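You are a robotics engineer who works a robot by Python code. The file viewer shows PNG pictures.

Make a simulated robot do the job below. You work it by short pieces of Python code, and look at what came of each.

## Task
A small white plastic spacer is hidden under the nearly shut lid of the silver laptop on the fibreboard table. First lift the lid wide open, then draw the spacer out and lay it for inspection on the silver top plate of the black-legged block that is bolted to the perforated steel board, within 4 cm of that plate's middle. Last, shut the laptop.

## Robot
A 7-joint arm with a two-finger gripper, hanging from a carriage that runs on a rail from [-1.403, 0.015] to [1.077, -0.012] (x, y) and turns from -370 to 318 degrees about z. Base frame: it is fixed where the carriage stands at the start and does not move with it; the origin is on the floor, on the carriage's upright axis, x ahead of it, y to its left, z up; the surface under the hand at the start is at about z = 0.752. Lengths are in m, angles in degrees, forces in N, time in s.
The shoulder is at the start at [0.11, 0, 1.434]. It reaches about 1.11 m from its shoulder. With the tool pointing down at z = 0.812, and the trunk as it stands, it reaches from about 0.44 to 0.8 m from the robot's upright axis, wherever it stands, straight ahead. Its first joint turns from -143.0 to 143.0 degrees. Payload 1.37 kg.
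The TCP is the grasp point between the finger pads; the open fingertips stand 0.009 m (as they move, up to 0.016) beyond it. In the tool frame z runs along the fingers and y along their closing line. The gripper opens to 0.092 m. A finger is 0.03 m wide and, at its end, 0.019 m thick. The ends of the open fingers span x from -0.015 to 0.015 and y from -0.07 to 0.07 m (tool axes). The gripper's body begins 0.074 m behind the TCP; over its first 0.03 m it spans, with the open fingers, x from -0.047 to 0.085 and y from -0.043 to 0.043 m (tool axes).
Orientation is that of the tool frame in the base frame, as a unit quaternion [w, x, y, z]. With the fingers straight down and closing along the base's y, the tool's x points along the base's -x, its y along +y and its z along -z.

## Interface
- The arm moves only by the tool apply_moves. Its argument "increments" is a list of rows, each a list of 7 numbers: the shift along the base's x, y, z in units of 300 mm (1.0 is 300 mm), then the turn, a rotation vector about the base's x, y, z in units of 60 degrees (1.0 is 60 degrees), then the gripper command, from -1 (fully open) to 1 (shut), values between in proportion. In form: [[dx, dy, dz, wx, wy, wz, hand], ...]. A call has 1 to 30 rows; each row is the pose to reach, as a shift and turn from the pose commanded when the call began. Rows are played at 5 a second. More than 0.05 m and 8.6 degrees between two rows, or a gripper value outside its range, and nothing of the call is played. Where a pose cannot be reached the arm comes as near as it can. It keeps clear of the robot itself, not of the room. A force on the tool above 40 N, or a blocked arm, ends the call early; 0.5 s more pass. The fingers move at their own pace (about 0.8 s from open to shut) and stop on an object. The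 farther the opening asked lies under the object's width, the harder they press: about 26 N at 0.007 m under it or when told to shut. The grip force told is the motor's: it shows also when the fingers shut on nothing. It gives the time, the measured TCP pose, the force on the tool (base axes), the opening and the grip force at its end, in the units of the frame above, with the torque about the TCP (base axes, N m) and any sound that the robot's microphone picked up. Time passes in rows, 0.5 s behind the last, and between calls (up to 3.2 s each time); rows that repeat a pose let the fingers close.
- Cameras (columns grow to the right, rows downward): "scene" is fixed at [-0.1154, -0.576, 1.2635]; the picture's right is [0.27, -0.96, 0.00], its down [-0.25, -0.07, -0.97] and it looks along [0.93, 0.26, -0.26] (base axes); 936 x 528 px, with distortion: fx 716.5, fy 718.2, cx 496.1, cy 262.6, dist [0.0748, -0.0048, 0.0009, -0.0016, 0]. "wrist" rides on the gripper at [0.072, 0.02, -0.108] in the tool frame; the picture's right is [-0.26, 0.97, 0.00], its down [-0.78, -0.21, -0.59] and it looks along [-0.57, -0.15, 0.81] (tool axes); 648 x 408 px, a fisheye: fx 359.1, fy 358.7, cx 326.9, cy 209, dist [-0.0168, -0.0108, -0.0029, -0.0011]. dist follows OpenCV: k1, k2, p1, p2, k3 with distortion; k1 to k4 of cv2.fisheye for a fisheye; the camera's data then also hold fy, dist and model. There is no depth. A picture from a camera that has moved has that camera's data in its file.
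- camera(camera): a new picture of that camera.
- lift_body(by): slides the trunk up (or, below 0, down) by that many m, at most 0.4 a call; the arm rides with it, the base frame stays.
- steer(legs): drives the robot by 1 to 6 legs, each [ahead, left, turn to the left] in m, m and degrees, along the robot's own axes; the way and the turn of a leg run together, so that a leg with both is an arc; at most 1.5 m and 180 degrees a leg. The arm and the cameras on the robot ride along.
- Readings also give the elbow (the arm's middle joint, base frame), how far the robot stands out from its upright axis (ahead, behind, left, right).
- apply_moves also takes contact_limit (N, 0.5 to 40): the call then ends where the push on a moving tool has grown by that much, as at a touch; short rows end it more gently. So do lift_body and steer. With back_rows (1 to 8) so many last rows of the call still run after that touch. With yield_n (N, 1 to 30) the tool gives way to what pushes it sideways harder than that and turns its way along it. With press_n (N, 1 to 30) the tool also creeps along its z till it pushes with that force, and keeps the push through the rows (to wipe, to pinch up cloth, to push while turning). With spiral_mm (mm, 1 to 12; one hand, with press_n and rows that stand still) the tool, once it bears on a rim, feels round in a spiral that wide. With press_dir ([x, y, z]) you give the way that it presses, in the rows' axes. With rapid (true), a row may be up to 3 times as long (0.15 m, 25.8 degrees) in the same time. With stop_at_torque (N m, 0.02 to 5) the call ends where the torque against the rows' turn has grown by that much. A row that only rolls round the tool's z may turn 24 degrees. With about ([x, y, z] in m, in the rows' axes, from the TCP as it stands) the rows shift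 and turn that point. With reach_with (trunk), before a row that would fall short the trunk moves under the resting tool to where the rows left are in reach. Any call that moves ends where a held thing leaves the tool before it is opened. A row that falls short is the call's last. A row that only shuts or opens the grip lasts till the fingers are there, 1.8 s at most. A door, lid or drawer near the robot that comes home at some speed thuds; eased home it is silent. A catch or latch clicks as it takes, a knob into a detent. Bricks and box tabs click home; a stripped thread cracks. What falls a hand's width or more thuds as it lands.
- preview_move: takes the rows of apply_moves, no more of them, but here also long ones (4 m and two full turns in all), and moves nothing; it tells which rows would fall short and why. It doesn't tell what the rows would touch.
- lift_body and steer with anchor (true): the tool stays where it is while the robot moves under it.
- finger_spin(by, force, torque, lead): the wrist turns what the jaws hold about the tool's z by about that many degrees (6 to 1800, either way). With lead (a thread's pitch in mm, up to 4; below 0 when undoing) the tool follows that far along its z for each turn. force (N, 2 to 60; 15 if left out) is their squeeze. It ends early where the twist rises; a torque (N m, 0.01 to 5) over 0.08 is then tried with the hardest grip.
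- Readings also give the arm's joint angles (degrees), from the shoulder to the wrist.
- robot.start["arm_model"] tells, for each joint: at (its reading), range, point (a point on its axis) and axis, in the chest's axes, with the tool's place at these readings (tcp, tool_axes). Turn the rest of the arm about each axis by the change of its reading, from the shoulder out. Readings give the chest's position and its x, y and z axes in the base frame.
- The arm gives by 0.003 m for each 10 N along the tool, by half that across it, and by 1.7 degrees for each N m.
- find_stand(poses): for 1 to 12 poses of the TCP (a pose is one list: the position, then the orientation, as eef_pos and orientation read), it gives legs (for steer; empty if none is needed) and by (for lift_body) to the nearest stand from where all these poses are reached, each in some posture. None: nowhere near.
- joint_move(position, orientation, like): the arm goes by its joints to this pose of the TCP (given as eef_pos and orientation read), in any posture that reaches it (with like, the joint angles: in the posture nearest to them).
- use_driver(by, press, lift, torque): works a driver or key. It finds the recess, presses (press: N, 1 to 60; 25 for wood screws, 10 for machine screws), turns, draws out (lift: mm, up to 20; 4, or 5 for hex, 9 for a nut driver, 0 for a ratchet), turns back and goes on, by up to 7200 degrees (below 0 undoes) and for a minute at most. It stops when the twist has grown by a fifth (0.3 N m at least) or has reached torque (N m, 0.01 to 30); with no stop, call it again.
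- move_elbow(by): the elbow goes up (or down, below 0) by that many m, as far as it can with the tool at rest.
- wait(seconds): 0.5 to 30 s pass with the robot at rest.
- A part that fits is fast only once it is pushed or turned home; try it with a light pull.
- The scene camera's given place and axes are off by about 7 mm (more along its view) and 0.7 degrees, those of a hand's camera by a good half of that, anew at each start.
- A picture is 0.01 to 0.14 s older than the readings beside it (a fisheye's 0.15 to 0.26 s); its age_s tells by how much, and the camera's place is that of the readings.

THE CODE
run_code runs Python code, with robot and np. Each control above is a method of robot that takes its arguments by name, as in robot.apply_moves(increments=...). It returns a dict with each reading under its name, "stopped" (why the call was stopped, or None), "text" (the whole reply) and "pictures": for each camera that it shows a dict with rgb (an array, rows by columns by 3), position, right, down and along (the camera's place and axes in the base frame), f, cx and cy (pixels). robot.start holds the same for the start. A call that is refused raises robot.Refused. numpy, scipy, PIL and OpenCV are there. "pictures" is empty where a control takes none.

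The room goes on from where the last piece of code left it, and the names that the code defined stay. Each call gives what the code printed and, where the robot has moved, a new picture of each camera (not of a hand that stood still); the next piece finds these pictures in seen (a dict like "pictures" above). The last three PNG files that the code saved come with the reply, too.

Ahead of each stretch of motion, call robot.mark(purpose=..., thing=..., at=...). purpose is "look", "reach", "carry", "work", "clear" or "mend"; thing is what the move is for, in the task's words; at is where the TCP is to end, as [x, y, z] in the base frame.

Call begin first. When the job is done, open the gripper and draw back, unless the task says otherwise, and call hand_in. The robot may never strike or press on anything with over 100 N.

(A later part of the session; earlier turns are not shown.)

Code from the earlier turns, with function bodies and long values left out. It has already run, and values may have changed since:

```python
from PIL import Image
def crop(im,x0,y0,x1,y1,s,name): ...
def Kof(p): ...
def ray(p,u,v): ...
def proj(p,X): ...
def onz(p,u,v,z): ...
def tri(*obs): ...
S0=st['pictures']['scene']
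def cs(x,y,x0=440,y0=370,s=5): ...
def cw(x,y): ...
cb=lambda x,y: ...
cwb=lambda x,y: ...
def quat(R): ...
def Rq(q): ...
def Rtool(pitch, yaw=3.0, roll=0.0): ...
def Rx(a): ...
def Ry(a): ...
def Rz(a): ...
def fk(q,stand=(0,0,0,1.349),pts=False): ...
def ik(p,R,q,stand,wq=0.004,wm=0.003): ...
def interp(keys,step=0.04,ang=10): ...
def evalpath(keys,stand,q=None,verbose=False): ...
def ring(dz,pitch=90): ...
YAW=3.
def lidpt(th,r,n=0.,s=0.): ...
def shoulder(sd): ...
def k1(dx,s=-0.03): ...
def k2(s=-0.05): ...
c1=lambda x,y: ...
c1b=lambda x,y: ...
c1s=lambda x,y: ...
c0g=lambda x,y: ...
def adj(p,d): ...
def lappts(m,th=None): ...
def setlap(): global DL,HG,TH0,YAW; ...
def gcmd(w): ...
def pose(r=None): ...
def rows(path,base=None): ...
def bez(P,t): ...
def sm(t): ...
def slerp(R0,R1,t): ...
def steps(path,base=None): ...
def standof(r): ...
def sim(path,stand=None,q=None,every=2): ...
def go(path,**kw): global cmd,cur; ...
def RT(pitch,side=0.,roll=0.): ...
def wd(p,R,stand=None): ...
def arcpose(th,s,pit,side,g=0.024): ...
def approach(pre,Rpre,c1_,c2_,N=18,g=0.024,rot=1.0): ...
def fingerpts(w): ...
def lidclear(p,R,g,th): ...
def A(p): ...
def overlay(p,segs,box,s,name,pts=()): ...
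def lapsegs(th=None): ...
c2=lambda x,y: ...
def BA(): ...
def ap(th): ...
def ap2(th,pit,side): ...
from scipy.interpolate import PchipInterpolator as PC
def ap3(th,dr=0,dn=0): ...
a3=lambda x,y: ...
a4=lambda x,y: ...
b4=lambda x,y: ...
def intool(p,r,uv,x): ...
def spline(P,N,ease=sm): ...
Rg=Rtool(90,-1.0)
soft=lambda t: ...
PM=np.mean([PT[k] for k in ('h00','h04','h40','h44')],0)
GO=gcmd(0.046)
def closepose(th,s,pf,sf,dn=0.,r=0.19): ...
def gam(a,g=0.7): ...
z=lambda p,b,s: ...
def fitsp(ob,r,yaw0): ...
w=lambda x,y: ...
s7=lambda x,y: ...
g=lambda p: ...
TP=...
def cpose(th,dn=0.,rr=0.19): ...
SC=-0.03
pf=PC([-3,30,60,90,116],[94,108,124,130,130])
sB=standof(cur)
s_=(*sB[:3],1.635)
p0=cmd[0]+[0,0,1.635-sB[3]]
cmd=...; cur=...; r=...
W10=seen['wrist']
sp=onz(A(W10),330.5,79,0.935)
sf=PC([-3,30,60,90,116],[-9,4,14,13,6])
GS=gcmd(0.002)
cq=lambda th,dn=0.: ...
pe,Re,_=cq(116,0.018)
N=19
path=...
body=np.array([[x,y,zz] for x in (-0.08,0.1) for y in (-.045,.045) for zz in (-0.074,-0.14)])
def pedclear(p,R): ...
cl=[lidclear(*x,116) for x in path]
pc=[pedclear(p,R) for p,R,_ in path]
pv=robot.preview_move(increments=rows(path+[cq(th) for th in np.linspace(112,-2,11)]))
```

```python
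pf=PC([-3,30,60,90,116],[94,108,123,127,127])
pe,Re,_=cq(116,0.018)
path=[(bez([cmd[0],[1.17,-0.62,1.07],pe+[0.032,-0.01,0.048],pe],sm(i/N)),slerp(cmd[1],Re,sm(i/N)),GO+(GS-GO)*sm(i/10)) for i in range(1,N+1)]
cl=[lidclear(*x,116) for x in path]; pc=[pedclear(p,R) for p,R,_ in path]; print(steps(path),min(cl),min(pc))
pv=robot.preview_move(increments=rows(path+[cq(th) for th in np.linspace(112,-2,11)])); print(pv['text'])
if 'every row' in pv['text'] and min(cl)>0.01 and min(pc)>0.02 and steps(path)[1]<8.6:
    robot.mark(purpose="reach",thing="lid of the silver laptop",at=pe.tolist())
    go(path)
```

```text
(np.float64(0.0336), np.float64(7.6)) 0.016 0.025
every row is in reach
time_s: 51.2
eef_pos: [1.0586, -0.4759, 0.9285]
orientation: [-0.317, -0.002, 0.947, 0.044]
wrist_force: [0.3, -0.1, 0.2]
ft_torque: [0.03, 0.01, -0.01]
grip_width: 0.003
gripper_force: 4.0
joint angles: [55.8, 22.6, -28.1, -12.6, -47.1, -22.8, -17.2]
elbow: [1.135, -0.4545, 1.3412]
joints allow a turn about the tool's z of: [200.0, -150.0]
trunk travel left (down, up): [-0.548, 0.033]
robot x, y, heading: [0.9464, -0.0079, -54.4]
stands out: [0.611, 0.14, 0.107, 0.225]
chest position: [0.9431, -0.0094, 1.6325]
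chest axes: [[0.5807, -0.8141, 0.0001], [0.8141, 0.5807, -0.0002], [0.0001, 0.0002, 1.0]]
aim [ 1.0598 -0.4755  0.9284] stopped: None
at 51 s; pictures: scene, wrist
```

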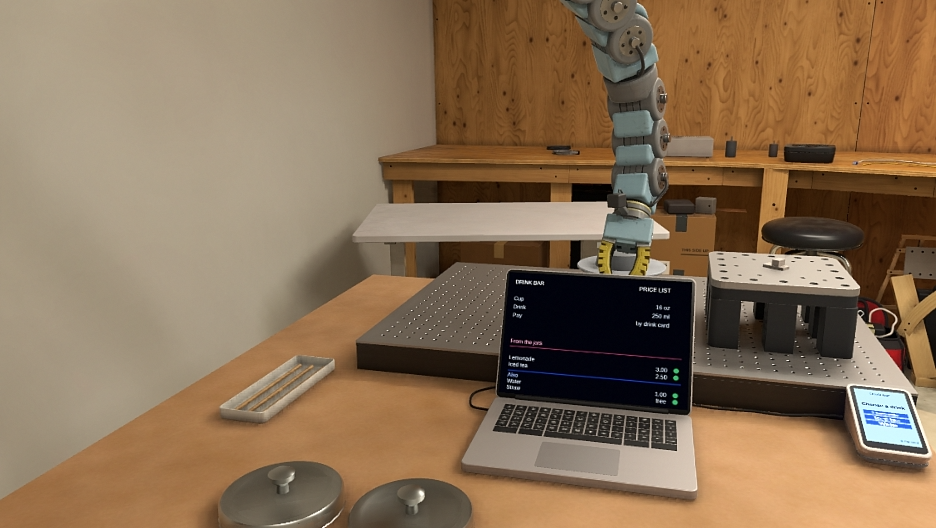

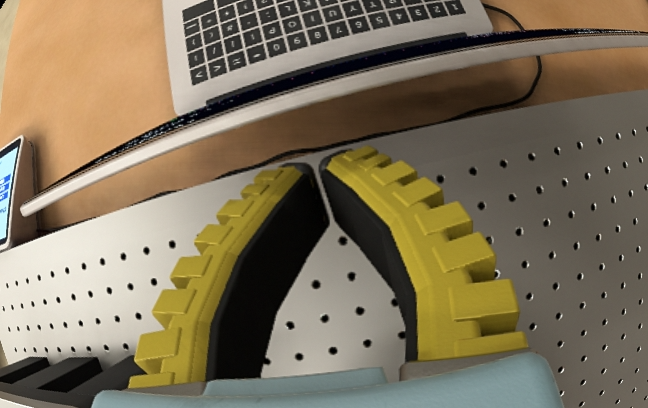

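```python
ths=[115,112,108]+list(np.linspace(103.5,18,20))+[14,11,9,8]
path=[cq(116,0.014),cq(116,0.006)]+[cq(t) for t in ths]
print(steps(path)); sim(path,every=3)
pv=robot.preview_move(increments=rows(path+[cq(-2)])); print(pv['text'])
if 'every row' in pv['text']:
    robot.mark(purpose="work",thing="lid of the silver laptop",at=path[-1][0].tolist())
    go(path)
```

```text
(np.float64(0.015), np.float64(3.3))
2 [ 1.041 -0.476  0.938] [ 57.  24. -29. -14. -45. -22. -17.] 0.0
5 [ 1.006 -0.479  0.952] [ 61.  25. -29. -14. -41. -22. -22.] 0.0
8 [ 0.962 -0.481  0.959] [ 66.  25. -30. -15. -40. -22. -26.] 0.0
11 [ 0.918 -0.483  0.956] [ 73.  25. -30. -15. -43. -21. -29.] 0.0
14 [ 0.876 -0.484  0.944] [ 80.  25. -29. -15. -48. -20. -33.] 0.0
17 [ 0.837 -0.486  0.922] [ 88.  24. -29. -15. -55. -18. -37.] 0.0
20 [ 0.804 -0.486  0.892] [ 98.  23. -28. -15. -64. -15. -41.] 0.0
23 [ 0.779 -0.486  0.855] [105.  21. -25. -13. -72. -12. -49.] 0.0
26 [ 0.766 -0.486  0.821] [105.  19. -20. -12. -72.  -9. -59.] 0.0
every row is in reach
time_s: 57.6
eef_pos: [0.7622, -0.4866, 0.8108]
orientation: [-0.073, -0.02, 0.996, -0.039]
wrist_force: [0.2, -0.6, 0.1]
ft_torque: [0.01, 0.04, 0.01]
grip_width: 0.003
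gripper_force: 4.0
joint angles: [103.4, 19.3, -18.5, -11.4, -70.4, -8.0, -62.3]
elbow: [0.7892, -0.3783, 1.2669]
joints allow a turn about the tool's z of: [270.0, -130.0]
trunk travel left (down, up): [-0.548, 0.033]
robot x, y, heading: [0.9464, -0.0079, -54.4]
stands out: [0.339, 0.14, 0.1, 0.476]
chest position: [0.9443, -0.0092, 1.6309]
chest axes: [[0.5808, -0.814, 0.0], [0.814, 0.5808, 0.0], [0.0, 0.0, 1.0]]
aim [ 0.7636 -0.4854  0.8116] stopped: None
at 58 s; pictures: scene, wrist
```

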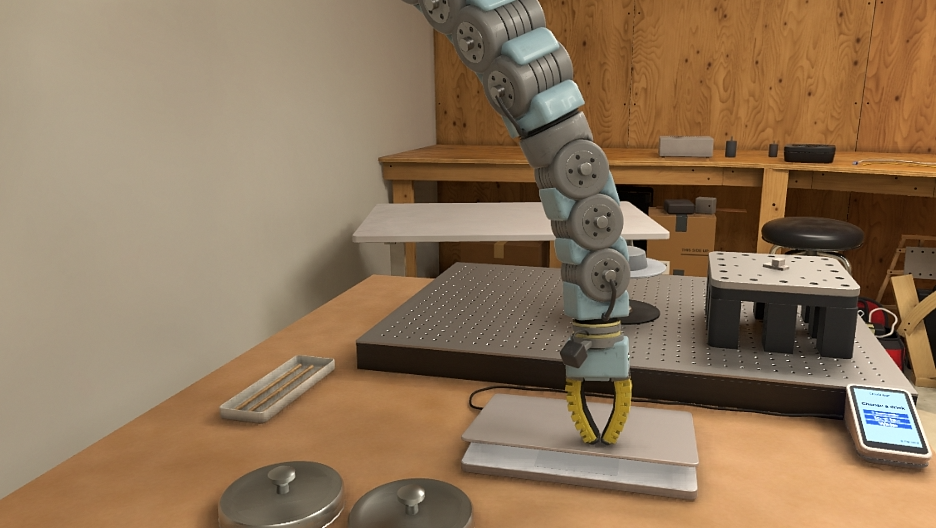

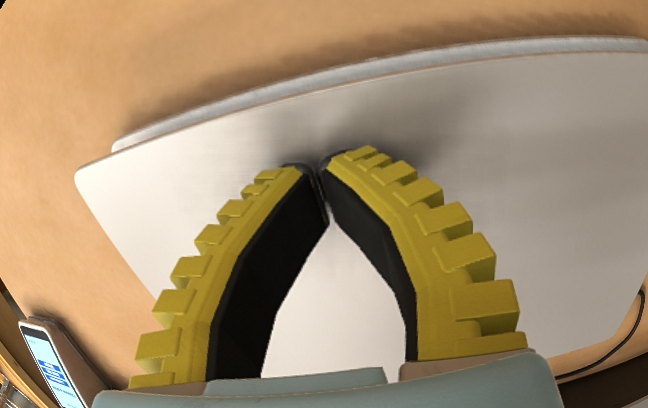

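```python
path=[cq(t) for t in (6.7,5.3,4,2.8,1.9,1.2,0.6,0.1,-0.35,-0.8)]
robot.mark(purpose="work",thing="lid of the silver laptop",at=cq(0)[0].tolist())
r=go(path,contact_limit=4)
p=r['pictures'].get('scene') or robot.camera(camera='scene')['pictures']['scene']
overlay(p,lapsegs(0),(440,380,720,510),5,'b.png')
```

```text
time_s: 60.4
eef_pos: [0.7592, -0.4843, 0.7873]
orientation: [-0.038, -0.021, 0.996, -0.072]
wrist_force: [-0.4, 1.1, 2.3]
ft_torque: [0.06, -0.03, 0.01]
grip_width: 0.003
gripper_force: 4.1
joint angles: [94.3, 19.0, -11.9, -10.6, -55.2, -4.4, -78.3]
elbow: [0.7846, -0.3723, 1.2507]
joints allow a turn about the tool's z of: [300.0, -90.0]
trunk travel left (down, up): [-0.548, 0.033]
robot x, y, heading: [0.9464, -0.0079, -54.4]
stands out: [0.339, 0.14, 0.1, 0.482]
chest position: [0.9442, -0.0092, 1.6309]
chest axes: [[0.5808, -0.8141, 0.0], [0.8141, 0.5808, -0.0001], [0.0001, 0.0, 1.0]]
stopped in row 10: the force on the tool changed by as much as was asked; the commanded pose now lies on the row's line, as far along as the tool got
aim [ 0.7598 -0.4848  0.7863] stopped: stopped in row 10: the force on the tool changed by as much as was asked; the commanded pose now lies on the row's line, as far along as the tool got
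at 60 s; pictures: scene, wrist, b.png
```

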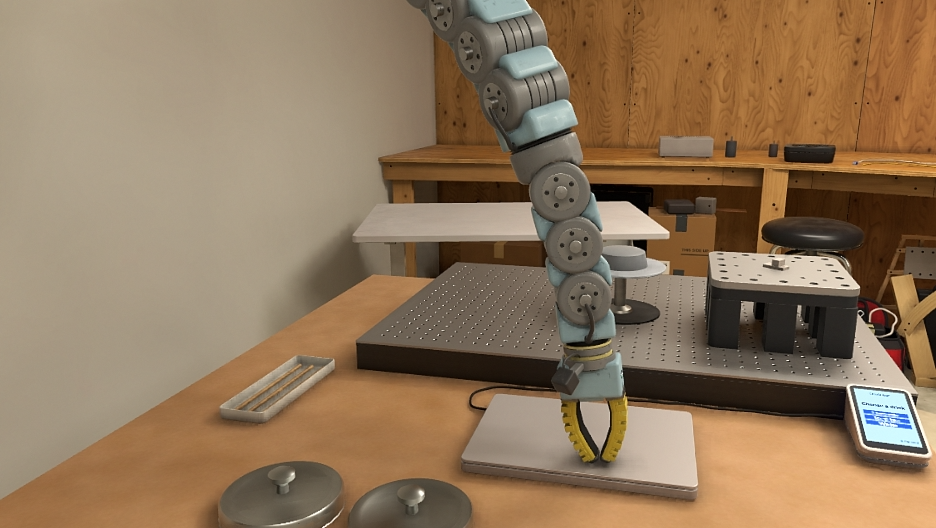

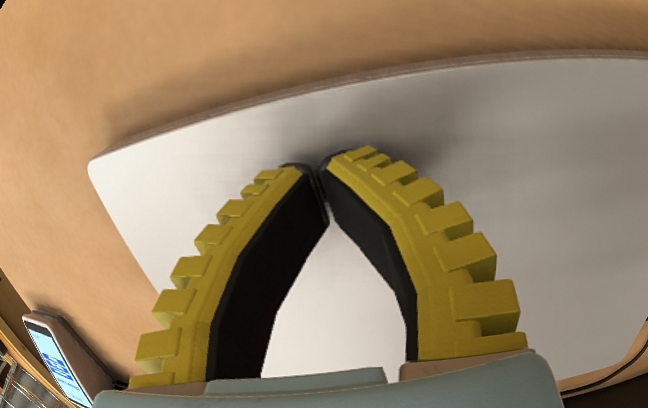

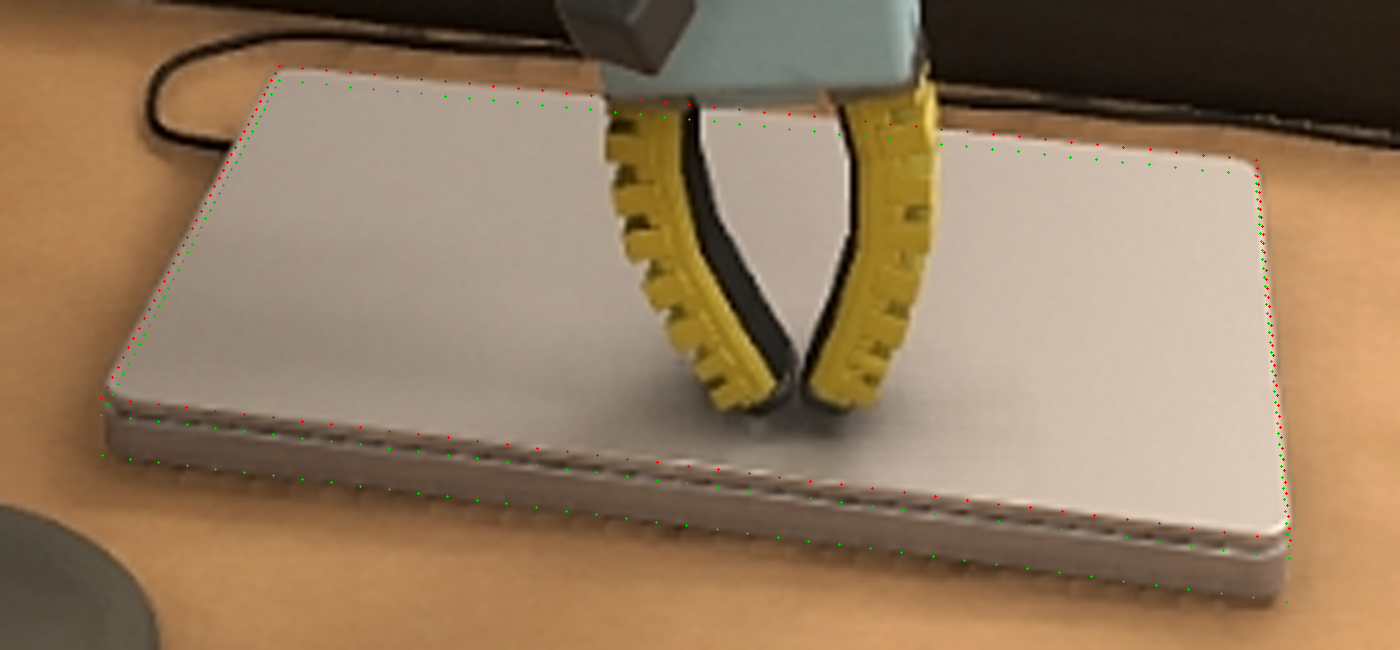

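```python
pe=np.array([0.715,-0.525,0.94]); Re=RT(92,-2,-90); N=10
path=[(bez([cmd[0],cmd[0]+[0,0,0.06],pe],sm(i/N)),slerp(cmd[1],Re,sm((i-1)/(N-1))),GS+(-1-GS)*sm((i-2)/7)) for i in range(1,N+1)]
pv=robot.preview_move(increments=rows(path)); print(steps(path),pv['text'])
if 'every row' in pv['text']:
    robot.mark(purpose="clear",thing="lid of the silver laptop",at=pe.tolist())
    r=go(path)
p=robot.camera(camera='scene')['pictures']['scene']
overlay(p,lapsegs(0),(440,380,720,510),5,'b.png')
overlay(p,[],(690,230,880,320),7,'a.png',[PM])
Image.fromarray(np.clip(np.abs(p['rgb'].astype(int)-S0['rgb'])*3,0,255).astype(np.uint8)).save('c.png')
```

```text
(np.float64(0.0255), np.float64(1.1)) every row is in reach
time_s: 62.7
eef_pos: [0.715, -0.5259, 0.9413]
orientation: [-0.022, -0.023, 0.999, -0.017]
wrist_force: [0.7, -0.5, 0.4]
ft_torque: [-0.01, 0.02, 0.03]
grip_width: 0.0918
gripper_force: 0.0
joint angles: [118.1, 25.2, -30.4, -11.6, -24.6, -12.0, -95.6]
elbow: [0.7371, -0.391, 1.3843]
joints allow a turn about the tool's z of: [280.0, -70.0]
trunk travel left (down, up): [-0.548, 0.033]
robot x, y, heading: [0.9464, -0.0079, -54.4]
stands out: [0.353, 0.14, 0.105, 0.553]
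chest position: [0.9438, -0.0094, 1.6284]
chest axes: [[0.5808, -0.8141, 0.0001], [0.8141, 0.5808, 0.0], [0.0, 0.0001, 1.0]]
aim [ 0.715 -0.525  0.94 ] stopped: None
at 63 s; pictures: scene, wrist, b.png, a.png, c.png
```

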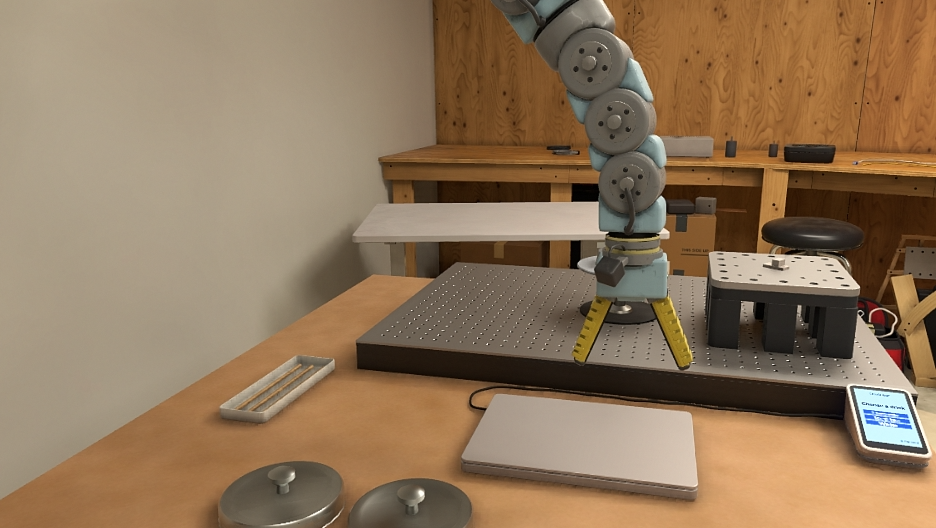

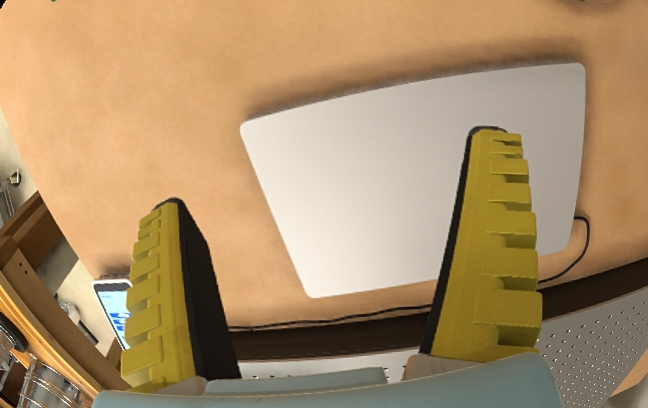

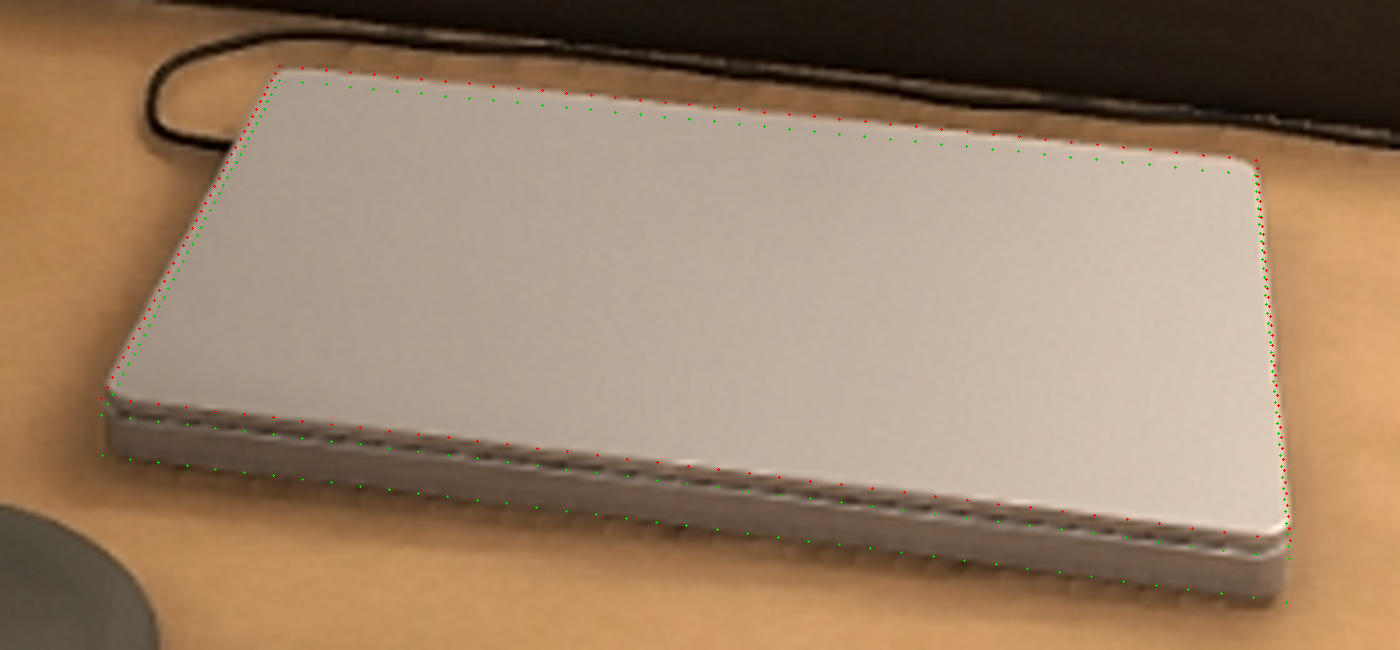

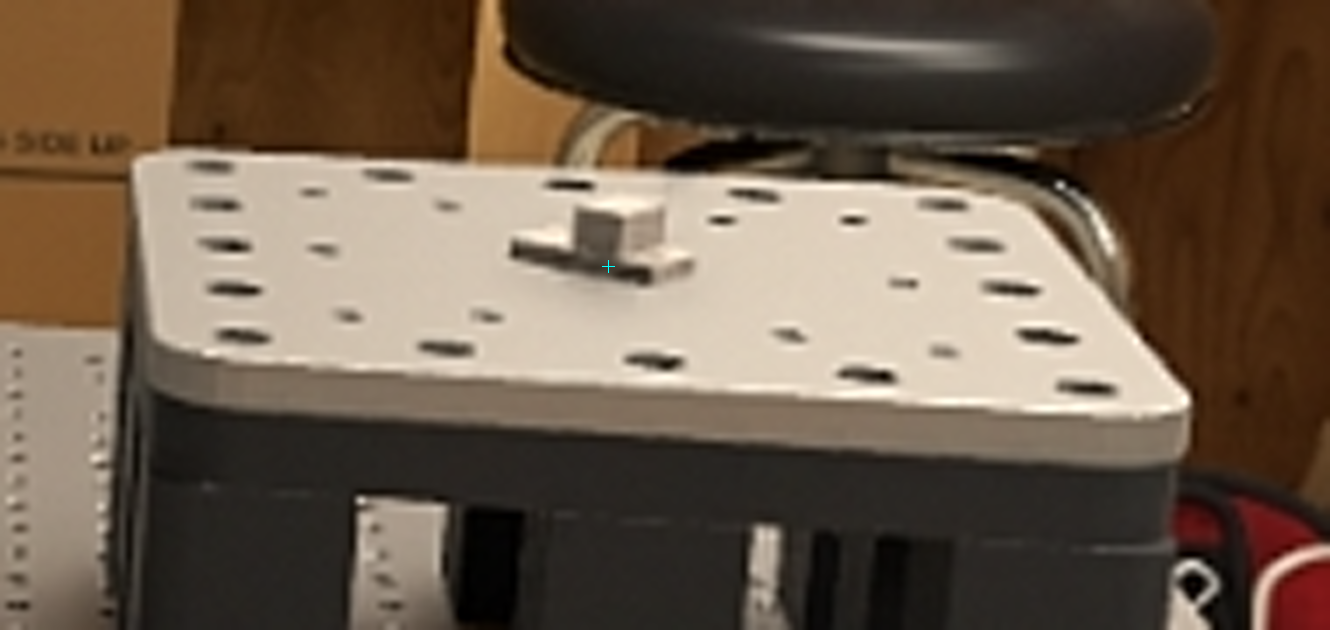

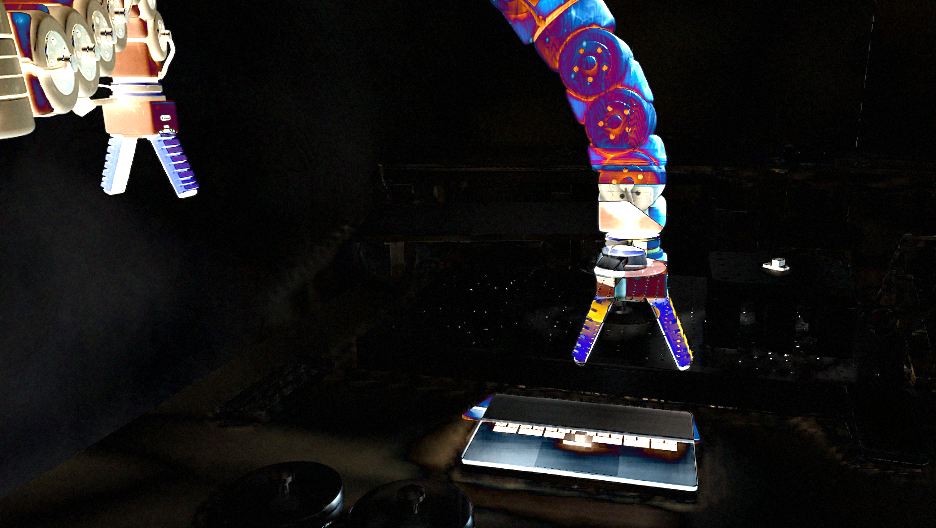

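Request:
hand_in()

```text
Handed in.
```

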